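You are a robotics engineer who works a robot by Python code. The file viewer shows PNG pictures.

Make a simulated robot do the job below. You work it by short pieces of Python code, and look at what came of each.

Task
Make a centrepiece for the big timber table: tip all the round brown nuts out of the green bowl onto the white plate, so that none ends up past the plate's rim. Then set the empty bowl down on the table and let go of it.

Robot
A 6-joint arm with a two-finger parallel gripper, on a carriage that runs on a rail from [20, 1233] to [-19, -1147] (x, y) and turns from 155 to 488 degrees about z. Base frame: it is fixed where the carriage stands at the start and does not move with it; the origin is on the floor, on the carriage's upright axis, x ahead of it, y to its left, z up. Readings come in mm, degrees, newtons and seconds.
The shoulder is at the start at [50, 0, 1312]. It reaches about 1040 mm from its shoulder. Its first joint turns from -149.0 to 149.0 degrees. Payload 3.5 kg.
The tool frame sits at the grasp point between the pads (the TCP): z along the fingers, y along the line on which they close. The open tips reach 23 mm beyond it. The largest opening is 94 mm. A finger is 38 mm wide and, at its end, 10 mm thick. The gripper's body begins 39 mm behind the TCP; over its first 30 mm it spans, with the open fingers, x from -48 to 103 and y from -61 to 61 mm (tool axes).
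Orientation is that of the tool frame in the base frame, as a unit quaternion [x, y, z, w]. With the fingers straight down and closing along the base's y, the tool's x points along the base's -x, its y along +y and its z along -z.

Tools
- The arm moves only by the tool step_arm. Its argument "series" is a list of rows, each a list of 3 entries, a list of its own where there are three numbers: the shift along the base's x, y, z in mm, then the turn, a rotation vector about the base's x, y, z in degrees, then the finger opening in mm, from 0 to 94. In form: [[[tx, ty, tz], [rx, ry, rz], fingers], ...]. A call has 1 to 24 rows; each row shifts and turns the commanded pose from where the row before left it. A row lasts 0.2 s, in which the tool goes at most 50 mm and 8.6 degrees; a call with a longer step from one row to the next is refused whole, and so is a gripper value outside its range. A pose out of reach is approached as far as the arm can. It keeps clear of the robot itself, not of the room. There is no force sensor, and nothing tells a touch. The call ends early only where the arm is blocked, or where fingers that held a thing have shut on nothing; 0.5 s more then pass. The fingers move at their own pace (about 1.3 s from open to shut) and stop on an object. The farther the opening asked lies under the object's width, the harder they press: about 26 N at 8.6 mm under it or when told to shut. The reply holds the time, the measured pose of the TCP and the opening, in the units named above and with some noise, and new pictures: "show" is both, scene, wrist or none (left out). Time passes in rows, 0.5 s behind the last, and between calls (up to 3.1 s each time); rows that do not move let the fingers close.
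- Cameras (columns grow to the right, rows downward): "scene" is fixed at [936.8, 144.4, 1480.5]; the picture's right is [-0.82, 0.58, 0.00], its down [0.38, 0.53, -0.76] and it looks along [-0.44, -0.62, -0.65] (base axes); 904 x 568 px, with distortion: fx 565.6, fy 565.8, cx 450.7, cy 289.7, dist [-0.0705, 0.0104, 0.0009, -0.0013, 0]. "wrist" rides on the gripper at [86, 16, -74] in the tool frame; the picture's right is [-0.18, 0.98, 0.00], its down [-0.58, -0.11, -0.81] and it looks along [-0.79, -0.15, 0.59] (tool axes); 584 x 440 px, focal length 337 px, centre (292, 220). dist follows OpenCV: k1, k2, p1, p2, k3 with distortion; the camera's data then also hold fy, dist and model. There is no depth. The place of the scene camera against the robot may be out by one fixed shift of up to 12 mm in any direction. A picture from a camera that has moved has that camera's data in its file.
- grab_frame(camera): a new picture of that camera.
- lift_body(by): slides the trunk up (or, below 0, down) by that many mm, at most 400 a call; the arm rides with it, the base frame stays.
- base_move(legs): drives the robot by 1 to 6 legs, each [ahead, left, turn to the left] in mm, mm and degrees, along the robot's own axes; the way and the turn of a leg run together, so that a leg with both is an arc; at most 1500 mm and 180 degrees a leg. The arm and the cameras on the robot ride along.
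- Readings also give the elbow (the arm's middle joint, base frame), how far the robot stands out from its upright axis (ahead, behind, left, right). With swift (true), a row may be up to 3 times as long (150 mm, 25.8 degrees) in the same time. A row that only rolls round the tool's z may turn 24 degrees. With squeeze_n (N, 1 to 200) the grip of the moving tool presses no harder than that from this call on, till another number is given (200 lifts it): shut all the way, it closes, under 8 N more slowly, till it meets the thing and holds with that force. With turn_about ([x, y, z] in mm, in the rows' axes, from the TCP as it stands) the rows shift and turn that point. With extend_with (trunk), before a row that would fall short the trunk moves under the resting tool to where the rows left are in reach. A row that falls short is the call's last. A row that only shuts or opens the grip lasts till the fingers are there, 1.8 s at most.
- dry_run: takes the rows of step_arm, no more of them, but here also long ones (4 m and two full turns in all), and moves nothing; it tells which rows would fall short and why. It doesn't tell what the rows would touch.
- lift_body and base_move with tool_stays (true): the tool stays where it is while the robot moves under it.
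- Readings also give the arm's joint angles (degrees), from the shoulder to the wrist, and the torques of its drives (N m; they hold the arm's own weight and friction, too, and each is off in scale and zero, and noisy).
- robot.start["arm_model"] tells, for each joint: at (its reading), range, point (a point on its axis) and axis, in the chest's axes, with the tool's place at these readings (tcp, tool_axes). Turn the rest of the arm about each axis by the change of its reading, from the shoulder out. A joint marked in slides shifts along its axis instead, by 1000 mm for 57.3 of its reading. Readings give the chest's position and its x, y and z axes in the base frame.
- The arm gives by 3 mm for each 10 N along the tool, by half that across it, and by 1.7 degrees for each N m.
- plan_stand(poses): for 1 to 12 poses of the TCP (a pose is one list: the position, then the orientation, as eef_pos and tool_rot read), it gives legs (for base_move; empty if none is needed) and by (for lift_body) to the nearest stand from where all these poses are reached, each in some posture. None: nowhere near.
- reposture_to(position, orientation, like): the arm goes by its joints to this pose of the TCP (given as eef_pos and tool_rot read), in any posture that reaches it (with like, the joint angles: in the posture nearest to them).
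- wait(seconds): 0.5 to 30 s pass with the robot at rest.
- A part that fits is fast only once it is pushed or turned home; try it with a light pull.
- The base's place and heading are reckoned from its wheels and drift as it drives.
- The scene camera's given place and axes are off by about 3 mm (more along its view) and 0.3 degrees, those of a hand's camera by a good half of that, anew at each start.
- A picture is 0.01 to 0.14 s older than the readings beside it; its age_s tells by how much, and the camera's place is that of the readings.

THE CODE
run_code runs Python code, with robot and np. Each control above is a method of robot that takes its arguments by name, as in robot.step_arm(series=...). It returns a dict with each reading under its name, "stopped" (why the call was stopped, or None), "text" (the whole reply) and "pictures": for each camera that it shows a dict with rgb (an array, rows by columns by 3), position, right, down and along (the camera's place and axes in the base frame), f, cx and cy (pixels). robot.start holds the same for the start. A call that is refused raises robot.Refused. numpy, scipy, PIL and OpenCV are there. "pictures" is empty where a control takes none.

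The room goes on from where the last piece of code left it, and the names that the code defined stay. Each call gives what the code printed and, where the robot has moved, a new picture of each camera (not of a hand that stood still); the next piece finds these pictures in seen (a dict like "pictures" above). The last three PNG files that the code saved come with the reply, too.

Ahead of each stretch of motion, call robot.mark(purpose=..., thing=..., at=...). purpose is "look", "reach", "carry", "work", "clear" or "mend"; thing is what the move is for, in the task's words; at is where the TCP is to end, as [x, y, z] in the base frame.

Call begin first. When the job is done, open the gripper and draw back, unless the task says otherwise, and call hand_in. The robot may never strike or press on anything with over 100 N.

Request:
begin()

```text
The code runs in /workdir/runs/start0.
time: 0.0
eef_pos: [123.3, -451.8, 1139.6]
tool_rot: [0.001, 1.0, 0.0, -0.001]
finger_gap: 93.9
joint angles: [80.7, 0.0, 1.7, 1.7, 0.0, -90.0, -80.7]
joint torques: [-0.19, -0.1, 0.16, -0.37, 0.0, -0.02, 0.01]
elbow: [108.4, -351.6, 1314.0]
trunk travel left (down, up): [-837.0, 133.0]
robot x, y, heading: [1.1, 2.5, 0.1]
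stands out: [219.0, 219.0, 1445.0, 1359.0]
chest position: [0.5, -0.2, 1312.8]
chest axes: [[1.0, 0.0, 0.0], [0.0, 1.0, 0.0], [0.0, 0.0, 1.0]]
at 0 s; pictures: scene, wrist
```

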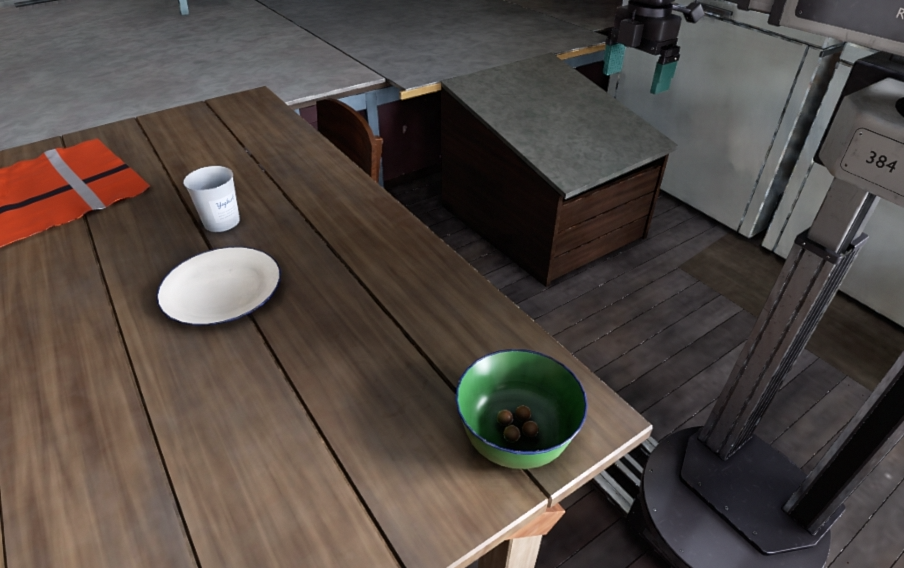

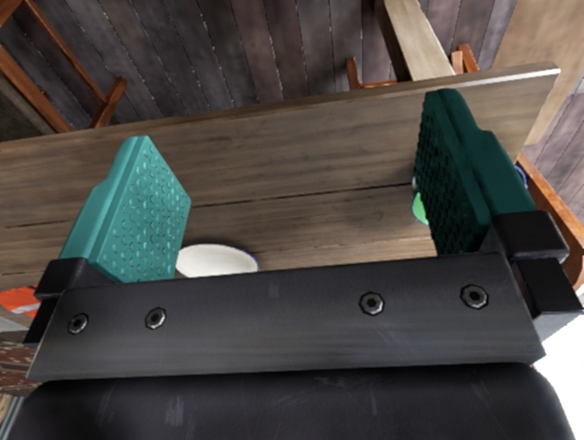

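```python
import cv2, json
from PIL import Image
s=robot.start
for k,v in s.items():
    if k not in('pictures',): print(k, v)
for c,p in s['pictures'].items():
    print(c,{k:v for k,v in p.items() if k!='rgb'})
sc=s['pictures']['scene']['rgb']; wr=s['pictures']['wrist']['rgb']
def crop(im,x0,y0,x1,y1,z,name):
    Image.fromarray(cv2.resize(im[y0:y1,x0:x1],None,fx=z,fy=z,interpolation=cv2.INTER_CUBIC)).save(name)
crop(sc,440,330,610,490,6,'a.png')
crop(sc,140,150,310,340,6,'b.png')
crop(wr,0,0,584,440,2,'c.png')
```

```text
stopped None
text time: 0.0
eef_pos: [123.3, -451.8, 1139.6]
tool_rot: [0.001, 1.0, 0.0, -0.001]
finger_gap: 93.9
joint angles: [80.7, 0.0, 1.7, 1.7, 0.0, -90.0, -80.7]
joint torques: [-0.19, -0.1, 0.16, -0.37, 0.0, -0.02, 0.01]
elbow: [108.4, -351.6, 1314.0]
trunk travel left (down, up): [-837.0, 133.0]
robot x, y, heading: [1.1, 2.5, 0.1]
stands out: [219.0, 219.0, 1445.0, 1359.0]
chest position: [0.5, -0.2, 1312.8]
chest axes: [[1.0, 0.0, 0.0], [0.0, 1.0, 0.0], [0.0, 0.0, 1.0]]
time 0.0
eef_pos [123.3, -451.8, 1139.6]
tool_rot [0.001, 1.0, 0.0, -0.001]
finger_gap 93.9
joint angles [80.7, 0.0, 1.7, 1.7, 0.0, -90.0, -80.7]
joint torques [-0.19, -0.1, 0.16, -0.37, 0.0, -0.02, 0.01]
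elbow [108.4, -351.6, 1314.0]
trunk travel left (down, up) [-837.0, 133.0]
robot x, y, heading [1.1, 2.5, 0.1]
stands out [219.0, 219.0, 1445.0, 1359.0]
chest position [0.5, -0.2, 1312.8]
chest axes [[1.0, 0.0, 0.0], [0.0, 1.0, 0.0], [0.0, 0.0, 1.0]]
arm_model {'at': [80.72, 0.0, 1.66, 1.66, 0.0, -90.0, -80.72], 'range': [[-147.0, 147.0], [0.0, 0.0], [0.0, 14.0], [0.0, 14.0], [-164.0, 164.0], [-115.0, 115.0], [-172.0, 172.0]], 'point': [[50.0, 0.0, -110.0], [50.0, 0.0, 0.0], [99.8, -304.9, 0.0], [107.7, -353.1, 0.0], [107.7, -353.1, 0.0], [123.8, -451.8, 0.0], [123.8, -451.8, -65.0]], 'axis': [[0.0, 0.0, -1.0], [0.0, 0.0, 0.0], [0.1612, -0.9869, 0.0], [0.1612, -0.9869, 0.0], [0.1612, -0.9869, 0.0], [-0.9869, -0.1612, 0.0001], [-0.0001, 0.0, -1.0]], 'slides': [False, False, True, True, False, False, False], 'tcp': [123.8, -451.8, -172.0], 'tool_axes': [[-1.0, 0.0001, 0.0001], [0.0001, 1.0, 0.0], [-0.0001, 0.0, -1.0]]}
scene {'position': array([ 936.8,  144.4, 1480.5]), 'right': array([-0.8154,  0.5789,  0.    ]), 'down': array([ 0.3789,  0.5337, -0.756 ]), 'along': array([-0.4376, -0.6164, -0.6546]), 'f': 565.6, 'cx': 450.7, 'cy': 289.7, 'fy': 565.8, 'dist': array([-0.0705,  0.0104,  0.0009, -0.0013,  0.    ]), 'model': 'radial', 'age_s': 0.072}
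wrist {'position': array([  36.7, -435.5, 1213.4]), 'right': array([1.837e-01, 9.830e-01, 7.000e-04]), 'down': array([ 0.5824, -0.1094,  0.8055]), 'along': array([ 0.7919, -0.1476, -0.5925]), 'f': 336.6, 'cx': 292.0, 'cy': 220.0, 'age_s': 0.042}
at 0 s; pictures: a.png, b.png, c.png
```

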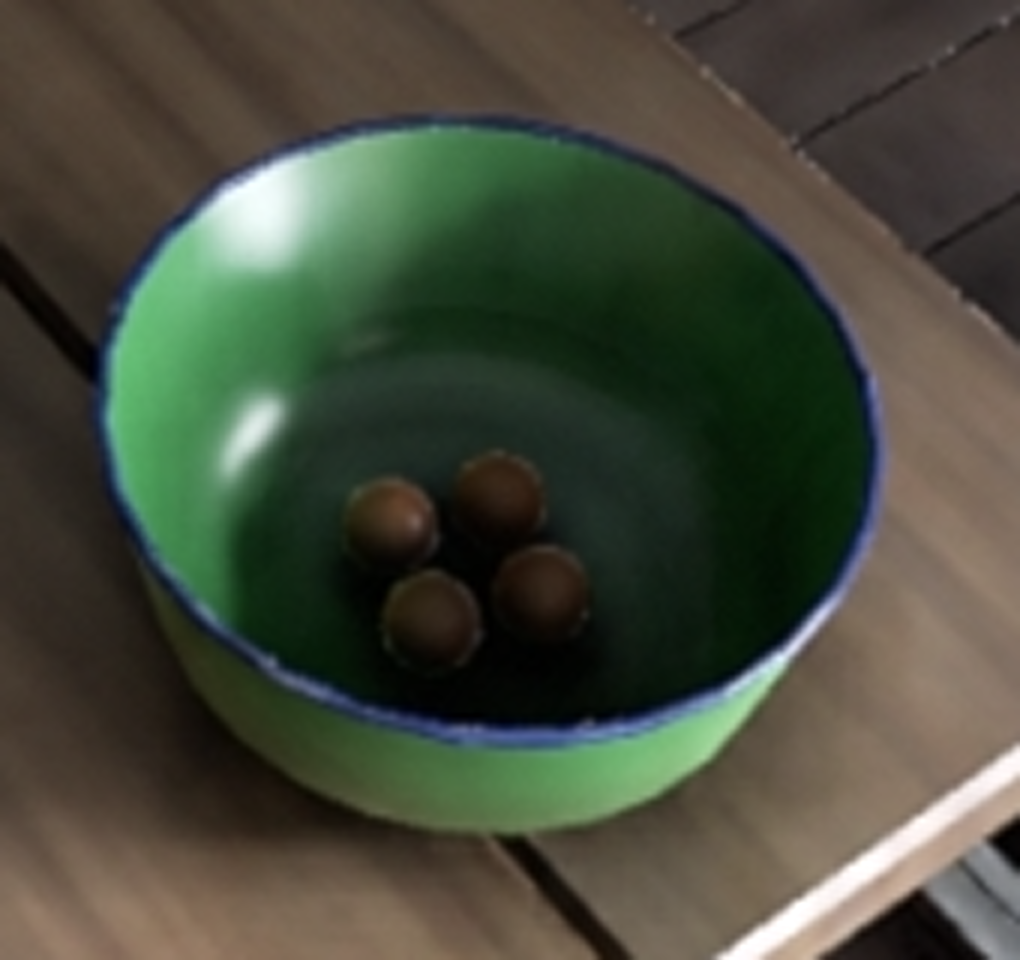

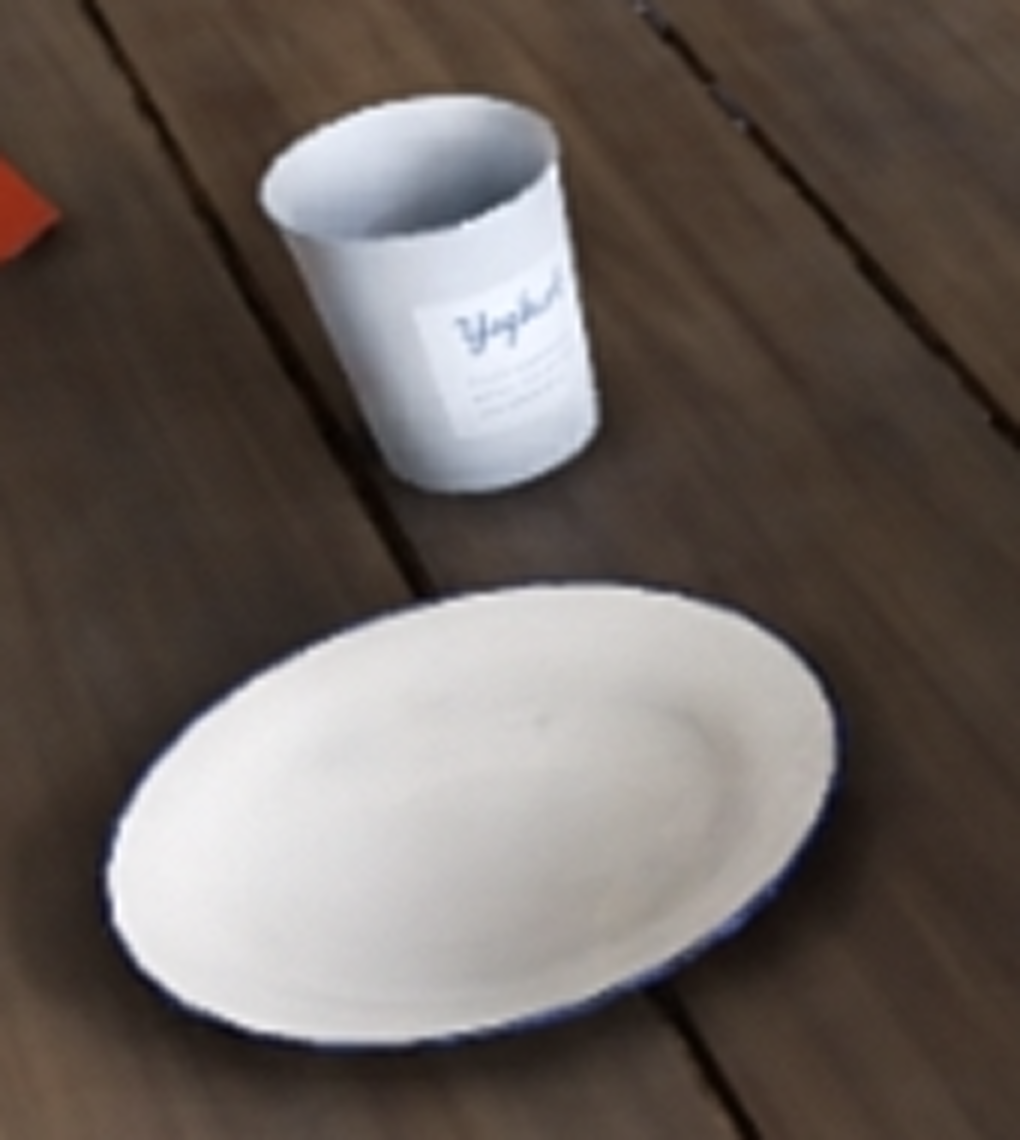

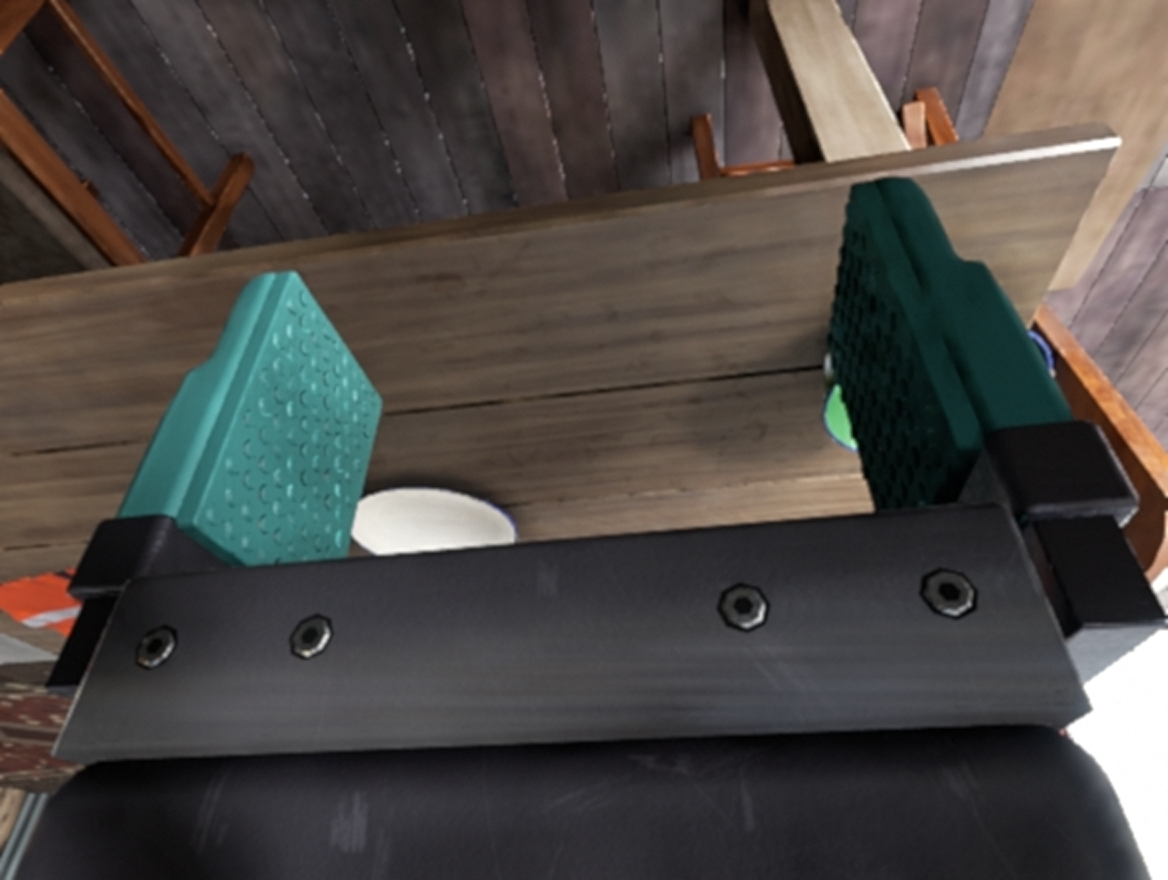

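```python
from scipy.spatial.transform import Rotation as Rot
from scipy.optimize import least_squares
np.set_printoptions(precision=2,suppress=True,linewidth=160)
S0=s['pictures']['scene']; W0=s['pictures']['wrist']
def K(p): return np.array([[p['f'],0,p['cx']],[0,p.get('fy',p['f']),p['cy']],[0,0,1.]])
def D(p): return np.array(p.get('dist',np.zeros(5)),float)
def Rc(p): return np.array([p['right'],p['down'],p['along']],float)
def ray(p,uv):
    uv=np.array(uv,float).reshape(-1,1,2)
    n=cv2.undistortPoints(uv,K(p),D(p)).reshape(-1,2)
    d=np.c_[n,np.ones(len(n))]@Rc(p)
    return d/np.linalg.norm(d,axis=1,keepdims=True)
def proj(p,X):
    X=np.array(X,float).reshape(-1,3)
    c=(X-p['position'])@Rc(p).T
    return cv2.projectPoints(c,np.zeros(3),np.zeros(3),K(p),D(p))[0].reshape(-1,2)
def onz(p,uv,z):
    d=ray(p,uv); return p['position']+d*((z-p['position'][2])/d[:,2])[:,None]
def tri(obs):
    A=np.zeros((3,3));b=np.zeros(3)
    for p,uv in obs:
        d=ray(p,uv)[0];M=np.eye(3)-np.outer(d,d);A+=M;b+=M@p['position']
    X=np.linalg.solve(A,b)
    return X,[proj(p,X)[0]-uv for p,uv in obs]
print(tri([(S0,(652,426)),(W0,(560,70))]))
crop(sc,600,390,690,470,10,'a.png')
crop(wr,500,40,584,120,10,'b.png')
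crop(sc,580,0,720,110,8,'c.png')
print(proj(S0,[[123.3,-451.8+52,1139.6-23],[123.3,-451.8-52,1139.6-23]]))
```

```text
(array([373.36, -98.26, 742.58]), [array([0.95, 0.2 ]), array([-1.17,  0.59])])
[[658.31  96.71]
 [611.7   77.67]]
at 0 s; pictures: a.png, b.png, c.png
```

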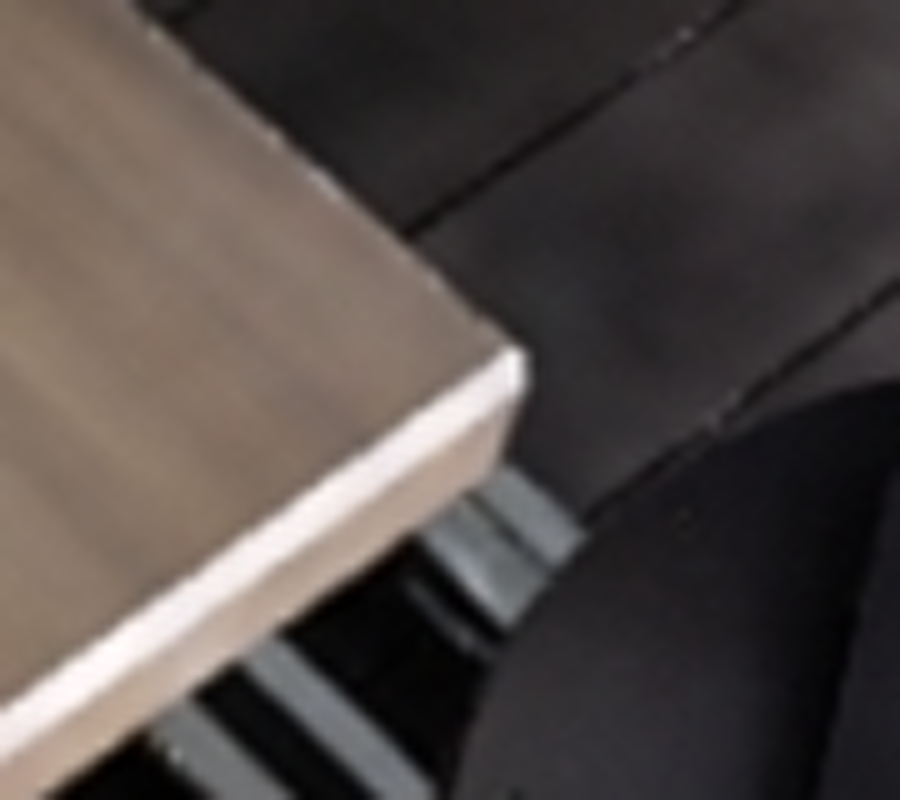

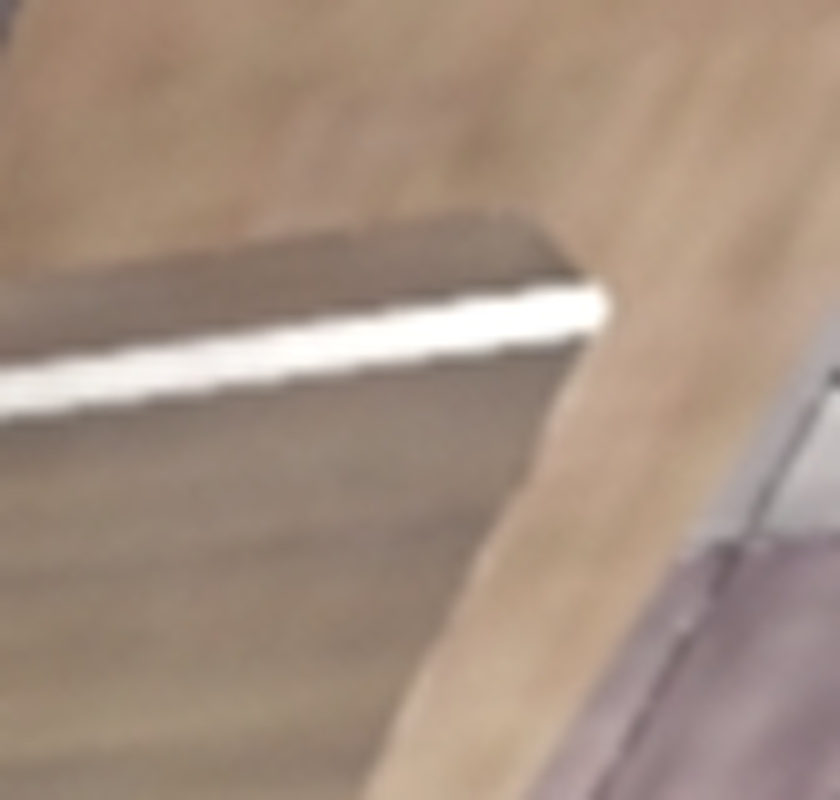

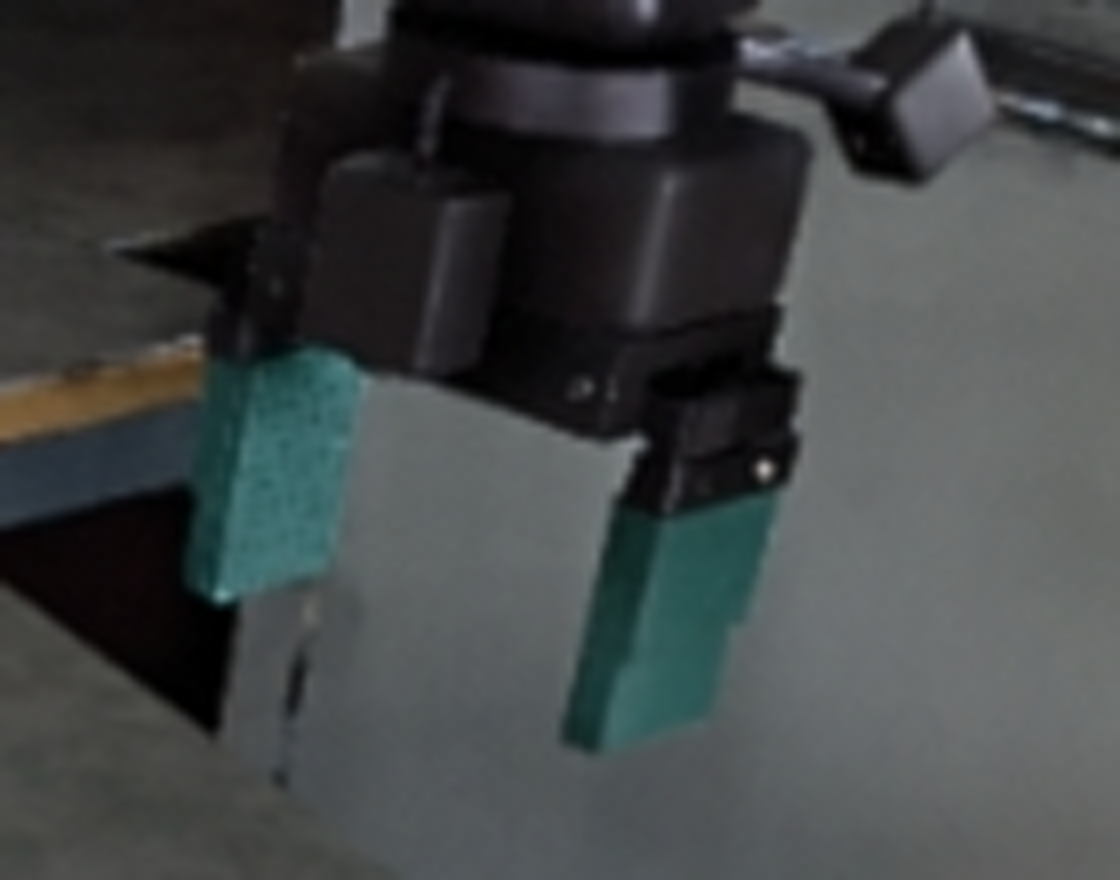

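```python
# average several frames to cut grain
fr=[robot.grab_frame(camera='scene')['pictures']['scene']['rgb'].astype(float) for _ in range(6)]
scA=np.mean(fr,0).astype(np.uint8)
fr=[robot.grab_frame(camera='wrist')['pictures']['wrist']['rgb'].astype(float) for _ in range(6)]
wrA=np.mean(fr,0).astype(np.uint8)
def bluepts(im,box,th=12):
    x0,y0,x1,y1=box; c=im[y0:y1,x0:x1].astype(int)
    m=(c[...,2]-np.maximum(c[...,0],c[...,1]))>th
    v,u=np.nonzero(m); return np.c_[u+x0,v+y0].astype(float)
def fitc(P):
    A=np.c_[2*P[:,:2],np.ones(len(P))]; b=(P[:,:2]**2).sum(1)
    x=np.linalg.lstsq(A,b,rcond=None)[0]; r=np.sqrt(x[2]+x[0]**2+x[1]**2)
    return x[:2],r,np.std(np.linalg.norm(P[:,:2]-x[:2],axis=1)-r)
bp=bluepts(scA,(445,340,600,470),6); pp=bluepts(scA,(150,240,290,330),6)
print(len(bp),len(pp))
for z in (800,820,840,860): print('bowl',z,fitc(onz(S0,bp,z)))
for z in (750,765,780): print('plate',z,fitc(onz(S0,pp,z)))
print('cup',onz(S0,[(222,222)],745), 'table',onz(S0,[(652,426),(266,87),(452,567)],745))
def gam(im,g): return (255*(im/255.)**g).astype(np.uint8)
crop(gam(scA,0.6),440,330,610,490,6,'a.png')
c=scA.astype(float); c=np.clip((c-150)*3,0,255).astype(np.uint8)
crop(c,140,230,300,340,7,'b.png')
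crop(wrA,160,220,280,290,9,'c.png')
```

```text
998 635
bowl 800 (array([ 538.43, -233.88]), np.float64(97.3272221147167), np.float64(1.5774957460625605))
bowl 820 (array([ 550.14, -222.77]), np.float64(94.46676003934056), np.float64(1.5311329026807776))
bowl 840 (array([ 561.85, -211.65]), np.float64(91.60629796396523), np.float64(1.484770059298998))
bowl 860 (array([ 573.56, -200.53]), np.float64(88.74583588859363), np.float64(1.438407215917203))
plate 750 (array([ 816.22, -833.63]), np.float64(121.30929301290557), np.float64(2.302348890323195))
plate 765 (array([ 818.7 , -813.54]), np.float64(118.81834243768816), np.float64(2.2550727324109707))
plate 780 (array([ 821.17, -793.46]), np.float64(116.32739186246945), np.float64(2.2077965744987593))
cup [[  740.64 -1054.7    745.  ]] table [[  376.22   -98.55   745.  ]
 [  344.58 -1801.27   745.  ]
 [  757.63  -104.71   745.  ]]
at 0 s; pictures: a.png, b.png, c.png
```

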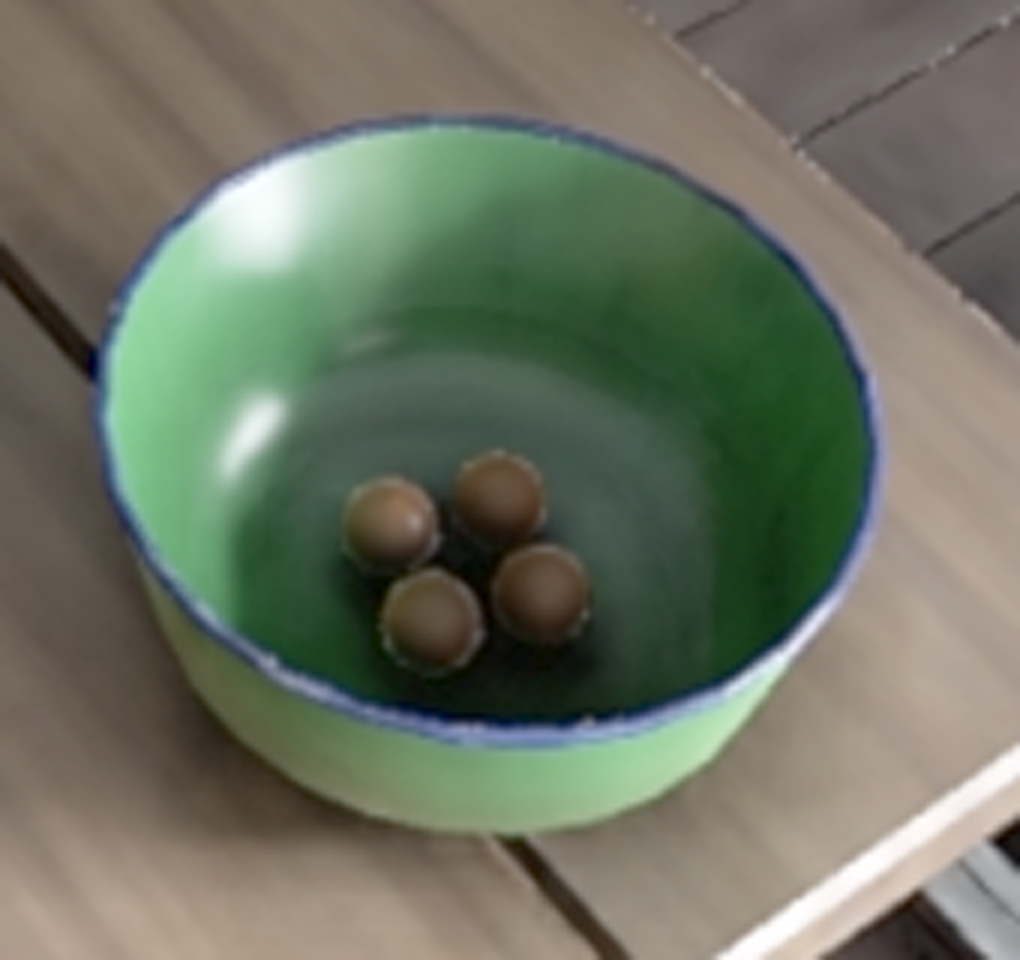

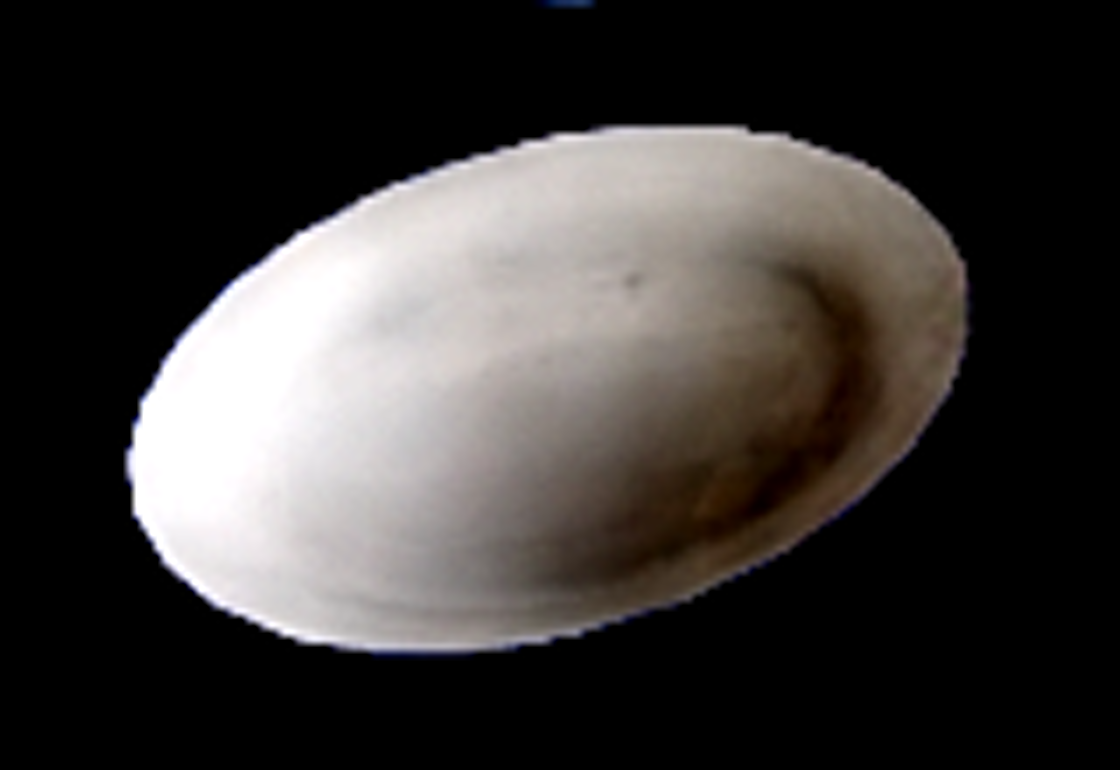

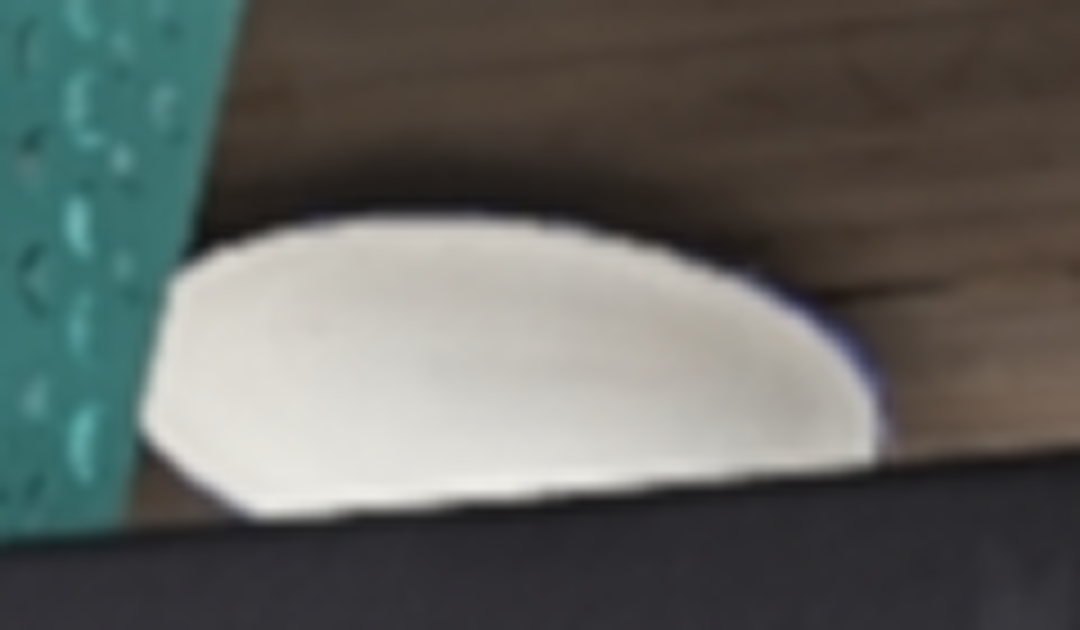

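```python
r=robot.dry_run(series=[[[270,130,-130],[0,0,0],94],[[165,20,-110],[0,0,0],50],[[0,0,-80],[0,0,0],50]])
print(r['text'])
r=robot.dry_run(series=[[[30,15,-15],[0,0,0],94]]*9)
print(r['text'])
crop(gam(wrA,0.7),395,145,545,245,7,'a.png')
```

```text
would fall short: row 1, 2, 3 (row 1: the arm can't take that pose from this posture; short by 324.0 mm and 0.0 degrees; no clear posture reaches the last pose from here; with extend_with the robot looks for a place from which the rows are in reach)
would fall short: row 1, 2, 3, 4, 5, 6, 7, 8, 9 (row 1: the arm can't take that pose from this posture; short by 34.0 mm and 0.0 degrees; no clear posture reaches the last pose from here; with extend_with the robot looks for a place from which the rows are in reach)
at 0 s; pictures: scene, wrist, a.png
```

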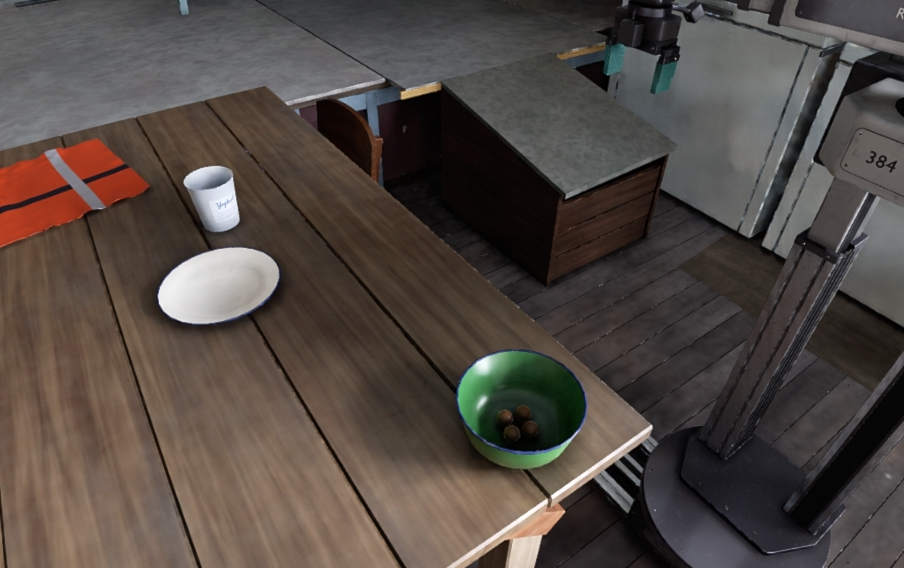

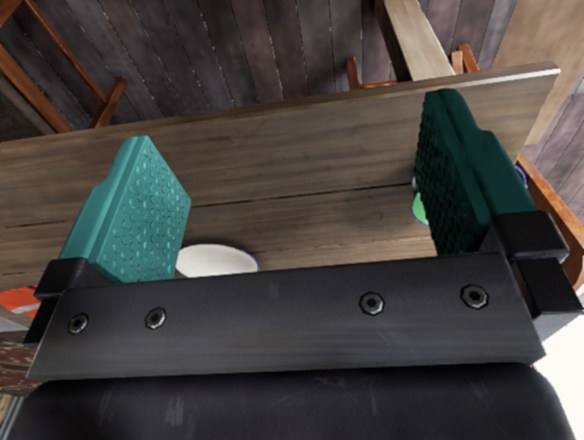

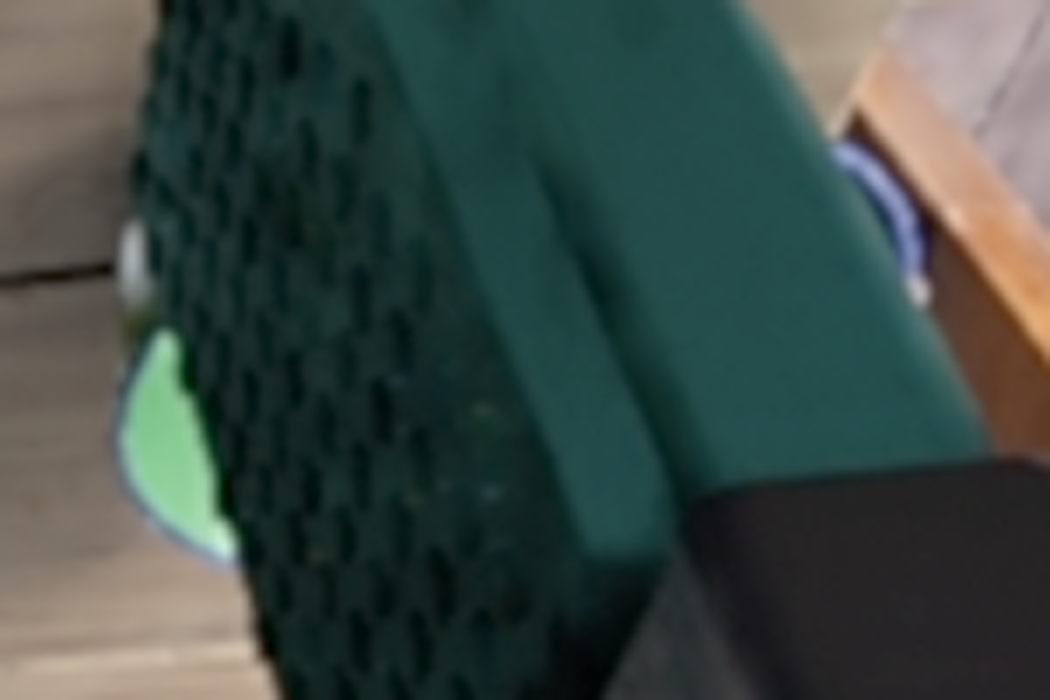

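```python
for ser in ([[[30,15,0],[0,0,0],94]],[[[0,0,-15],[0,0,0],94]],[[[0,0,15],[0,0,0],94]],[[[0,0,-3],[0,0,0],94]],[[[0,0,-40],[0,0,0],94]],[[[0,0,-150],[0,0,0],94]],[[[30,0,0],[0,0,0],94]],[[[0,-30,0],[0,0,0],94]],[[[300,100,0],[0,0,0],94]],[[[0,0,0],[0,0,30],94]],[[[0,0,0],[0,8,0],94]],[[[0,0,0],[0,40,0],94]],[[[0,-100,0],[0,0,0],94],[[0,0,172],[0,90,0],94]]):
    print(ser, robot.dry_run(series=ser)['text'])
print(robot.plan_stand(poses=[[560,-305,820,0,1,0,0]])['text'])
print(robot.plan_stand(poses=[[560,-305,820,0,1,0,0],[560,-305,860,0,1,0,0]])['text'])
print(robot.plan_stand(poses=[[560,-305,820,0,1,0,0],[560,-305,960,0,1,0,0]])['text'])
print([a for a in dir(robot) if not a.startswith('_')])
```

```text
[[[30, 15, 0], [0, 0, 0], 94]] every row is in reach
[[[0, 0, -15], [0, 0, 0], 94]] would fall short: row 1 (row 1: the arm can't take that pose from this posture; short by 15.0 mm and 0.0 degrees; no clear posture reaches the last pose from here; with extend_with the robot looks for a place from which the rows are in reach)
[[[0, 0, 15], [0, 0, 0], 94]] would fall short: row 1 (row 1: the arm can't take that pose from this posture; short by 15.0 mm and 0.0 degrees; no clear posture reaches the last pose from here; with extend_with the robot looks for a place from which the rows are in reach)
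[[[0, 0, -3], [0, 0, 0], 94]] every row is in reach
[[[0, 0, -40], [0, 0, 0], 94]] would fall short: row 1 (row 1: the arm can't take that pose from this posture; short by 39.0 mm and 0.0 degrees; no clear posture reaches the last pose from here; with extend_with the robot looks for a place from which the rows are in reach)
[[[0, 0, -150], [0, 0, 0], 94]] would fall short: row 1 (row 1: the arm can't take that pose from this posture; short by 149.0 mm and 0.0 degrees; the last pose is in reach with the trunk moved by -150.0 mm; with extend_with the robot looks for a place from which the rows are in reach)
[[[30, 0, 0], [0, 0, 0], 94]] every row is in reach
[[[0, -30, 0], [0, 0, 0], 94]] every row is in reach
[[[300, 100, 0], [0, 0, 0], 94]] every row is in reach
[[[0, 0, 0], [0, 0, 30], 94]] every row is in reach
[[[0, 0, 0], [0, 8, 0], 94]] every row is in reach
[[[0, 0, 0], [0, 40, 0], 94]] would fall short: row 1 (row 1: the arm can't take that pose from this posture; short by 1.0 mm and 32.0 degrees; no clear posture reaches the last pose from here; with extend_with the robot looks for a place from which the rows are in reach)
[[[0, -100, 0], [0, 0, 0], 94], [[0, 0, 172], [0, 90, 0], 94]] would fall short: row 2 (row 2: the arm can't take that pose from this posture; short by 172.0 mm and 90.0 degrees; another posture of the arm reaches the last pose; with extend_with the robot looks for a place from which the rows are in reach)
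legs: None
by: None
legs: None
by: None
legs: None
by: None
['Refused', 'start']
at 0 s; pictures: scene, wrist
```

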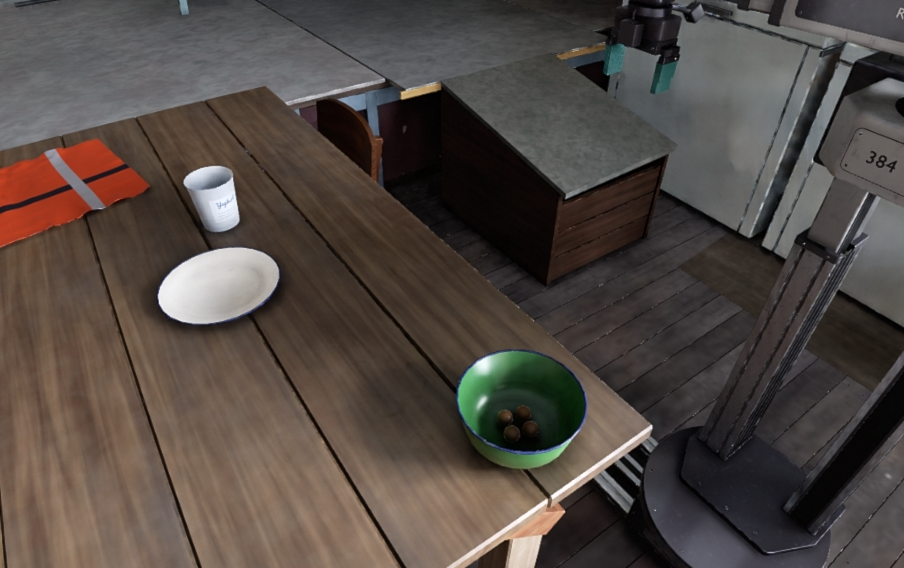

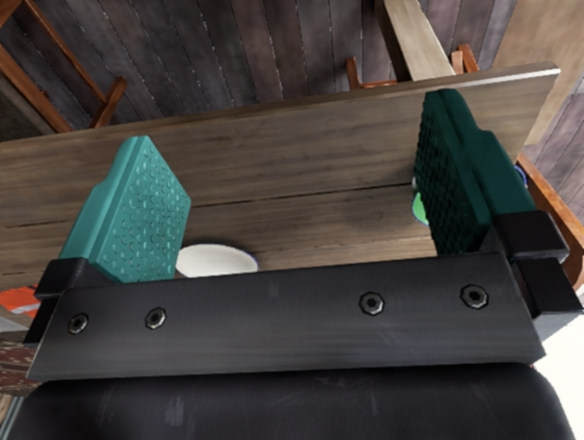

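```python
from scipy.ndimage import map_coordinates, gaussian_filter1d
def samp(im,uv):
    uv=np.asarray(uv); return np.stack([map_coordinates(im[...,k].astype(float),[uv[...,1],uv[...,0]],order=1,mode='nearest') for k in range(3)],-1)
def circ(c,r,z,a): return np.c_[c[0]+r*np.cos(a),c[1]+r*np.sin(a),np.full(len(a),z)]
def trace(p,im,c,r,z,mode,w=5,n=120,th=8):
    a=np.linspace(0,2*np.pi,n,endpoint=False)
    X=circ(c,r,z,a); ok=((X-p['position'])@p['along'])>20
    U=proj(p,X); T=proj(p,circ(c,r,z,a+1e-3))-U; T/=np.linalg.norm(T,axis=1,keepdims=True)
    N=np.c_[T[:,1],-T[:,0]]; O=proj(p,circ(c,r+1,z,a))-U; N*=np.sign((N*O).sum(1))[:,None]
    t=np.arange(-w,w+.01,.25); out=[]
    for u,nn,o in zip(U,N,ok):
        if not o or not(2<u[0]<im.shape[1]-3 and 2<u[1]<im.shape[0]-3): continue
        v=samp(im,u+t[:,None]*nn)
        if mode=='blue':
            q=v[:,2]-np.maximum(v[:,0],v[:,1]); i=q.argmax()
            if q[i]<th: continue
            ww=np.clip(q-q[i]*.3,0,None); out.append(u+nn*(ww*t).sum()/ww.sum())
        else:
            g=v.min(1); q=-np.gradient(gaussian_filter1d(g,2)); i=q.argmax()
            if q[i]<6 or g[max(i-8,0)]<140 or i<3 or i>len(t)-4: continue
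            ww=np.clip(q-q[i]*.5,0,None); out.append(u+nn*(ww*t).sum()/ww.sum())
    return np.array(out)
bS=trace(S0,scA,(561.85,-211.65),91.6,840,'blue'); pS=trace(S0,scA,(818.7,-813.5),117,765,'white')
print(fitc(onz(S0,bS,835)),fitc(onz(S0,pS,765)))
pW=np.array([(220,250),(300,226),(400,213),(500,216),(600,232),(700,260),(780,300),(840,350),(875,420),(170,452),(220,492)])/9+[160-.5,220-.5]
bW=np.array([(140,358),(122,400),(117,440),(135,495),(170,530),(215,558),(845,152),(880,185),(905,225),(915,260)])/7+[395-.5,145-.5]
def adj(p,dt,dr):
    q=dict(p); R=Rot.from_rotvec(np.radians(dr)).as_matrix()
    q['position']=p['position']+dt
    M=R@Rc(p); q['right'],q['down'],q['along']=M; return q
def rres(p,uv,c,r,z):
    P=onz(p,uv,z); a=np.arctan2(P[:,1]-c[1],P[:,0]-c[0])
    U=proj(p,circ(c,r,z,a)); T=proj(p,circ(c,r,z,a+1e-3))-U; T/=np.linalg.norm(T,axis=1,keepdims=True)
    return (uv-U)[:,0]*T[:,1]-(uv-U)[:,1]*T[:,0]
tips=np.array([[123.3,-451.8+52,1139.6-23],[123.3,-451.8-52,1139.6-23]]); tipuv=np.array([(580+638/8-.5,732/8-.5),(580+257/8-.5,583/8-.5)])
def res(x):
    S=adj(S0,x[0:3],x[3:6]); W=adj(W0,x[6:9]@Rc(W0),x[9:12])
    return np.r_[x[0:3]/7,x[3:6]/.25,x[6:9]/1.5,x[9:12]/.2,
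      rres(S,bS,x[12:14],x[14],x[15])/2,rres(W,bW,x[12:14],x[14],x[15])/1,
      rres(S,pS,x[16:18],x[18],x[19])/2,rres(W,pW,x[16:18],x[18],x[19])/.7,
      (proj(S,x[20:23])[0]-(650.7,424.0))/.7,(proj(W,x[20:23])[0]-(559,73.7))/.7,(proj(S,tips)-tipuv).ravel()/1]
f=least_squares(res,np.r_[np.zeros(12),560,-213,92,835,818,-813,116,765,373,-98,745])
sd=np.sqrt(np.diag(np.linalg.inv(f.jac.T@f.jac)))
print(f.x);print(sd);print(f.cost, f.fun[-8:])
X0=f.x
```

```text
(array([ 559.04, -214.33]), np.float64(92.41153636062423), np.float64(0.4053346097160332)) (array([ 819.86, -814.03]), np.float64(116.99199950154487), np.float64(0.44362827311904096))
[   0.49    0.94   -9.29    0.08   -0.11    0.2    -0.08    0.42   -0.47    0.16    0.12    0.08  555.47 -214.19   93.27  820.84  820.32 -802.44  115.75
  758.97  379.68  -97.45  743.31]
[5.71 4.38 3.63 0.18 0.17 0.17 1.42 1.43 1.33 0.16 0.16 0.18 3.24 2.33 0.64 2.82 4.6  3.83 0.86 3.63 2.75 2.71 3.29]
5.357423094675254 [-0.53 -0.06  0.37 -0.15 -0.36  0.09  0.46 -0.25]
at 0 s; pictures: none, as the robot has not moved
```

```python
S1=adj(S0,X0[0:3],X0[3:6])
crop(gam(scA,0.7),450,395,530,475,13,'a.png')
crop(gam(scA,0.7),520,395,600,475,13,'b.png')
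sil=np.array([(140,565),(160,615),(185,672),(230,735),(300,785),(400,822),(500,832),(600,820),(680,788),(730,745),(760,705),(785,672)])/6+[440-.5,330-.5]
for z in range(742,822,5):
    P=onz(S1,sil,z); d=np.linalg.norm(P[:,:2]-X0[12:14],axis=1); print(z,d.min().round(1),d.argmin())
nuts=np.array([(390,523),(498,497),(541,594),(432,621)])/6+[440-.5,330-.5]
print(onz(S1,nuts,760)-[*X0[12:14],0]); print(100/6/565.6*860)
```

```text
742 68.9 6
747 71.9 6
752 74.9 6
757 78.0 6
762 80.4 1
767 81.5 1
772 82.7 1
777 84.1 1
782 85.4 0
787 86.4 0
792 87.6 0
797 88.9 0
802 90.3 0
807 91.9 0
812 93.5 0
817 95.3 0
[[  9.79 -18.28 760.  ]
 [-18.03  -8.47 760.  ]
 [ -7.33  20.53 760.  ]
 [ 20.11  10.83 760.  ]]
25.341819896275343
at 0 s; pictures: a.png, b.png
```

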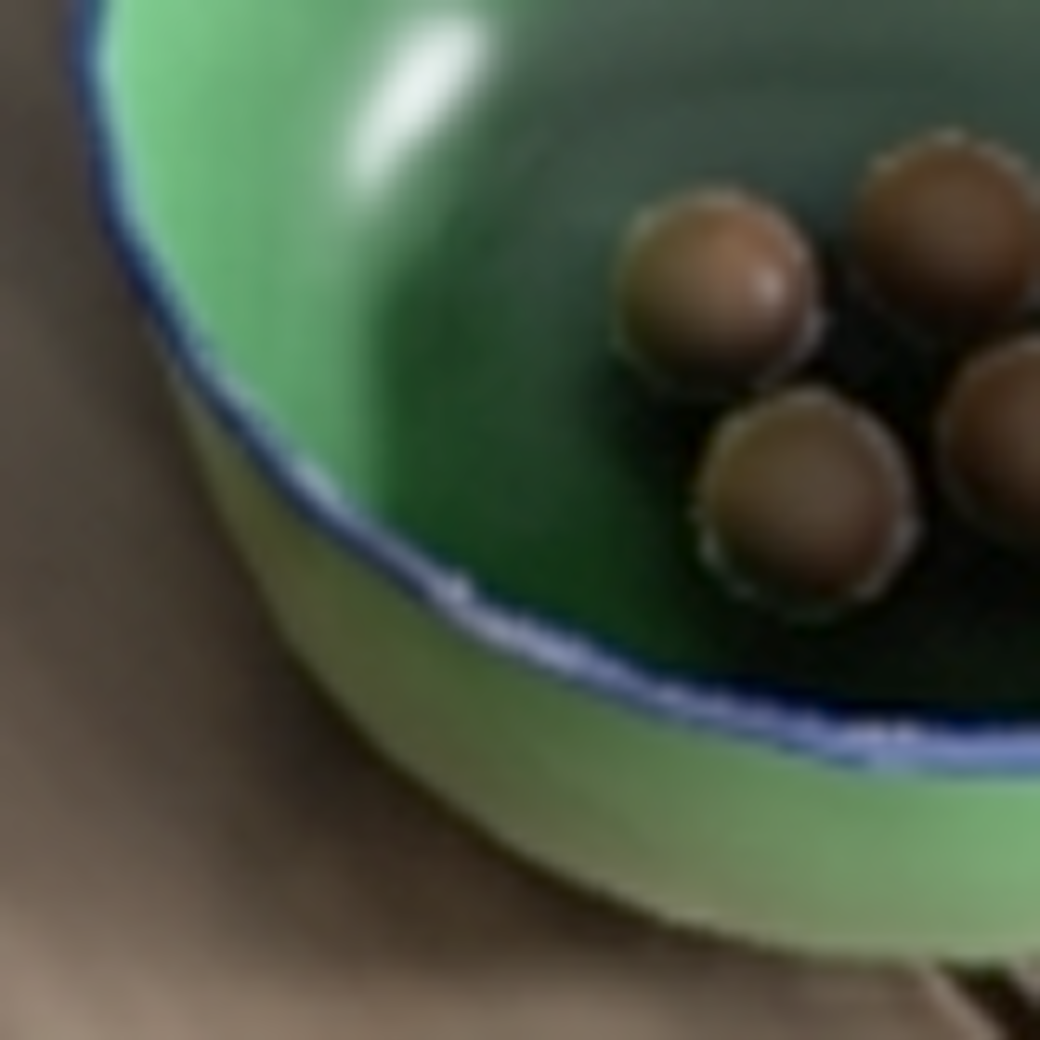

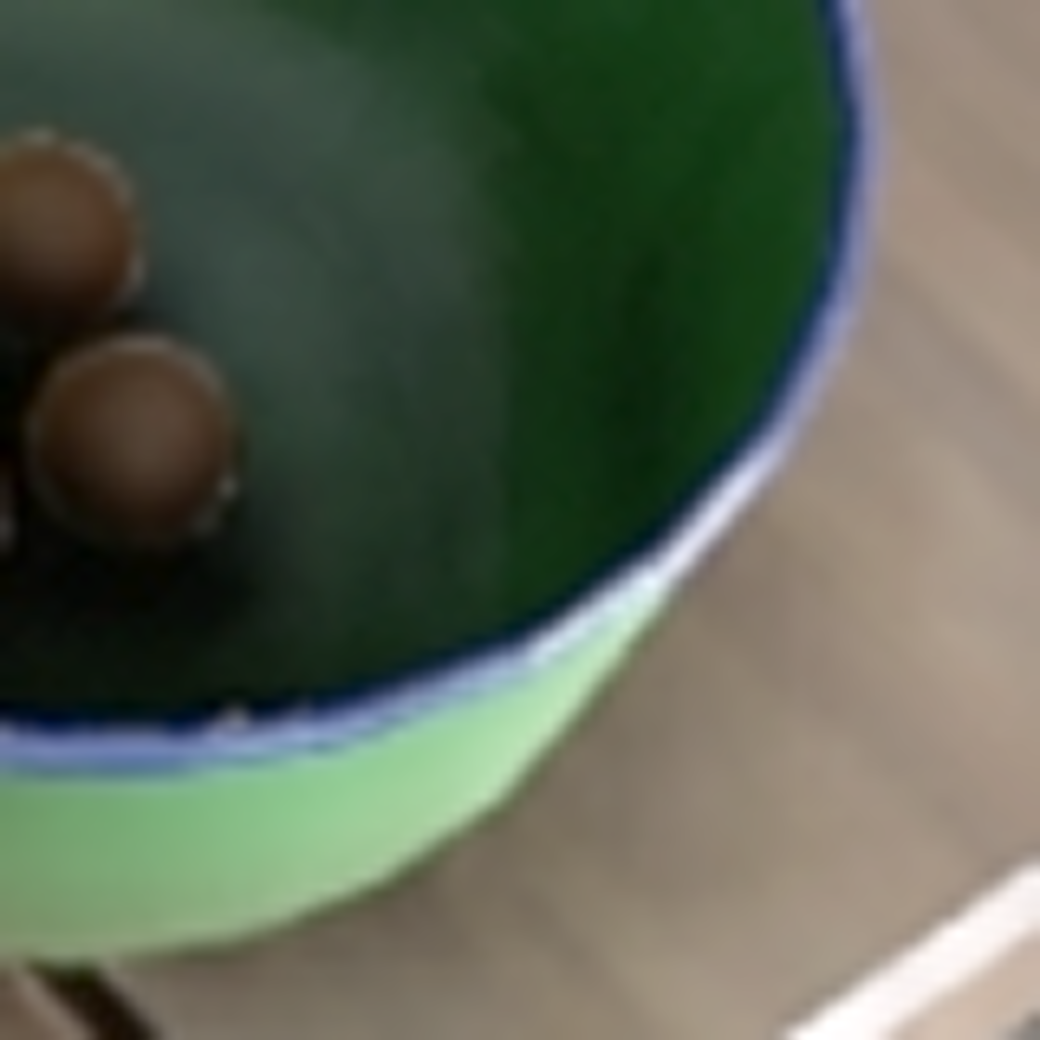

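```python
L=172.
cur=s
def pose(r): return np.array(r['eef_pos'],float),Rot.from_quat(r['tool_rot'])
Rdown=Rot.from_quat([0,1,0,0])
def Rt(tilt,yaw=0): # tilt>0: fingers lean toward +y (before yaw)
    return Rot.from_euler('z',yaw,degrees=True)*Rot.from_euler('x',tilt,degrees=True)*Rdown
def wc(p,R): return p-L*R.apply([0,0,1])
def ease(n,e=0.3):
    t=(np.arange(n)+.5)/n; v=np.minimum(1,np.minimum(t,1-t)/e) if e>0 else np.ones(n)
    return np.cumsum(v)/v.sum()
def rows_from(p0,R0,poses,gs):
    out=[]
    for (p,R),g in zip(poses,gs):
        out.append([[float(a) for a in p-p0],[float(a) for a in (R*R0.inv()).as_rotvec(degrees=True)],float(g)]); p0,R0=p,R
    return out
def level_path(p0,R0,xy,R1,n,g0,g1,e=0.3):
    w0=wc(p0,R0); w1=wc(np.r_[xy,0],R1); w1[2]=w0[2]
    rv=(R1*R0.inv()).as_rotvec(); ps=[];gs=[]
    for u in ease(n,e):
        R=Rot.from_rotvec(rv*u)*R0; ps.append((w0+(w1-w0)*u+L*R.apply([0,0,1]),R)); gs.append(g1)
    return rows_from(p0,R0,ps,gs),ps[-1][0]
p0,R0=pose(cur)
rows,pe=level_path(p0,R0,(420,-310),Rt(13),10,94,50)
rows2=rows+[[[0,0,-12],[0,0,0],50],[[0,0,-20],[0,0,0],50]]
print(robot.dry_run(series=rows)['text'],pe)
robot.mark(purpose='reach',thing='green bowl',at=[555,-303,803])
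cur=robot.step_arm(series=rows2,show='both'); print(cur['text'],cur['stopped'])
V1=cur
```

```text
every row is in reach [ 420.   -310.   1144.01]
time: 2.6
eef_pos: [420.0, -308.5, 1144.6]
tool_rot: [0.0, 0.994, 0.112, 0.0]
finger_gap: 49.7
joint angles: [43.2, 0.0, 3.1, 3.1, 9.5, -98.6, -42.5]
joint torques: [-0.24, -0.1, -0.11, -0.14, 0.26, -0.25, 0.04]
elbow: [351.3, -279.3, 1311.7]
out of reach, approached as far as the arm can: row 11 (row 11: the arm can't take that pose from this posture; short by 12.0 mm and 0.0 degrees)
joints allow a turn about the tool's z of: [210.0, -130.0]
trunk travel left (down, up): [-837.0, 133.0]
robot x, y, heading: [1.1, 2.5, 0.1]
stands out: [472.0, 218.0, 1445.0, 1359.0]
chest position: [0.4, -0.3, 1313.1]
chest axes: [[1.0, 0.0, 0.0001], [0.0, 1.0, 0.0], [-0.0001, 0.0, 1.0]] None
at 3 s; pictures: scene, wrist
```

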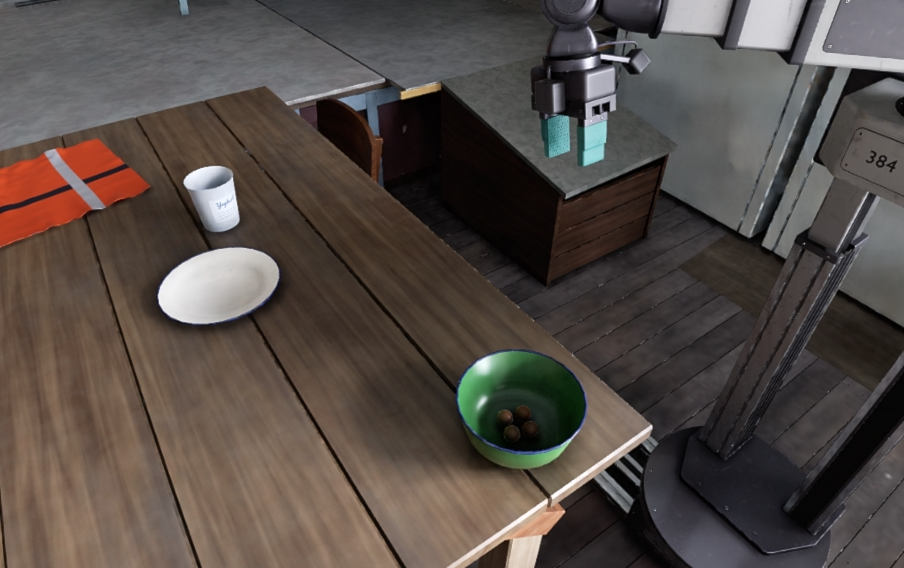

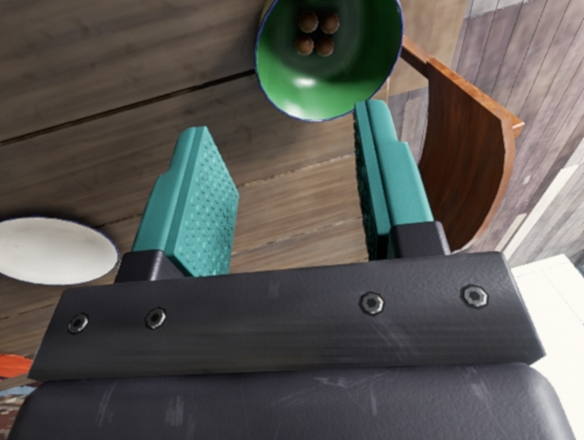

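```python
def avg(cam,n=5):
    ps=[robot.grab_frame(camera=cam)['pictures'][cam] for _ in range(n)]
    q=dict(ps[0]); q['rgb']=np.mean([p['rgb'].astype(float) for p in ps],0).astype(np.uint8)
    for k in('position','right','down','along'): q[k]=np.mean([p[k] for p in ps],0)
    return q
W1=avg('wrist'); Sc1=avg('scene')
crop(Sc1['rgb'],520,90,630,180,10,'a.png')
crop(gam(W1['rgb'],.7),240,0,420,130,6,'b.png')
cur=robot.lift_body(by=-270); print(cur['text'])
W2=avg('wrist'); Sc2=avg('scene'); V2=cur
crop(gam(W2['rgb'],.7),200,80,500,290,4,'c.png')
```

```text
time: 6.1
eef_pos: [419.9, -309.3, 874.0]
tool_rot: [0.0, 0.994, 0.112, 0.001]
finger_gap: 49.7
joint angles: [43.2, 0.0, 3.1, 3.1, 9.5, -98.6, -42.5]
joint torques: [-0.49, -0.09, 0.08, 0.02, 0.1, -0.11, 0.04]
elbow: [347.4, -282.6, 1042.3]
trunk travel left (down, up): [-567.0, 403.0]
robot x, y, heading: [1.1, 2.5, 0.1]
stands out: [472.0, 219.0, 1445.0, 1359.0]
chest position: [-0.6, -1.3, 1040.6]
chest axes: [[1.0, 0.0, 0.0], [0.0, 1.0, 0.0], [0.0, 0.0, 1.0]]
at 6 s; pictures: scene, wrist, a.png, b.png, c.png
```

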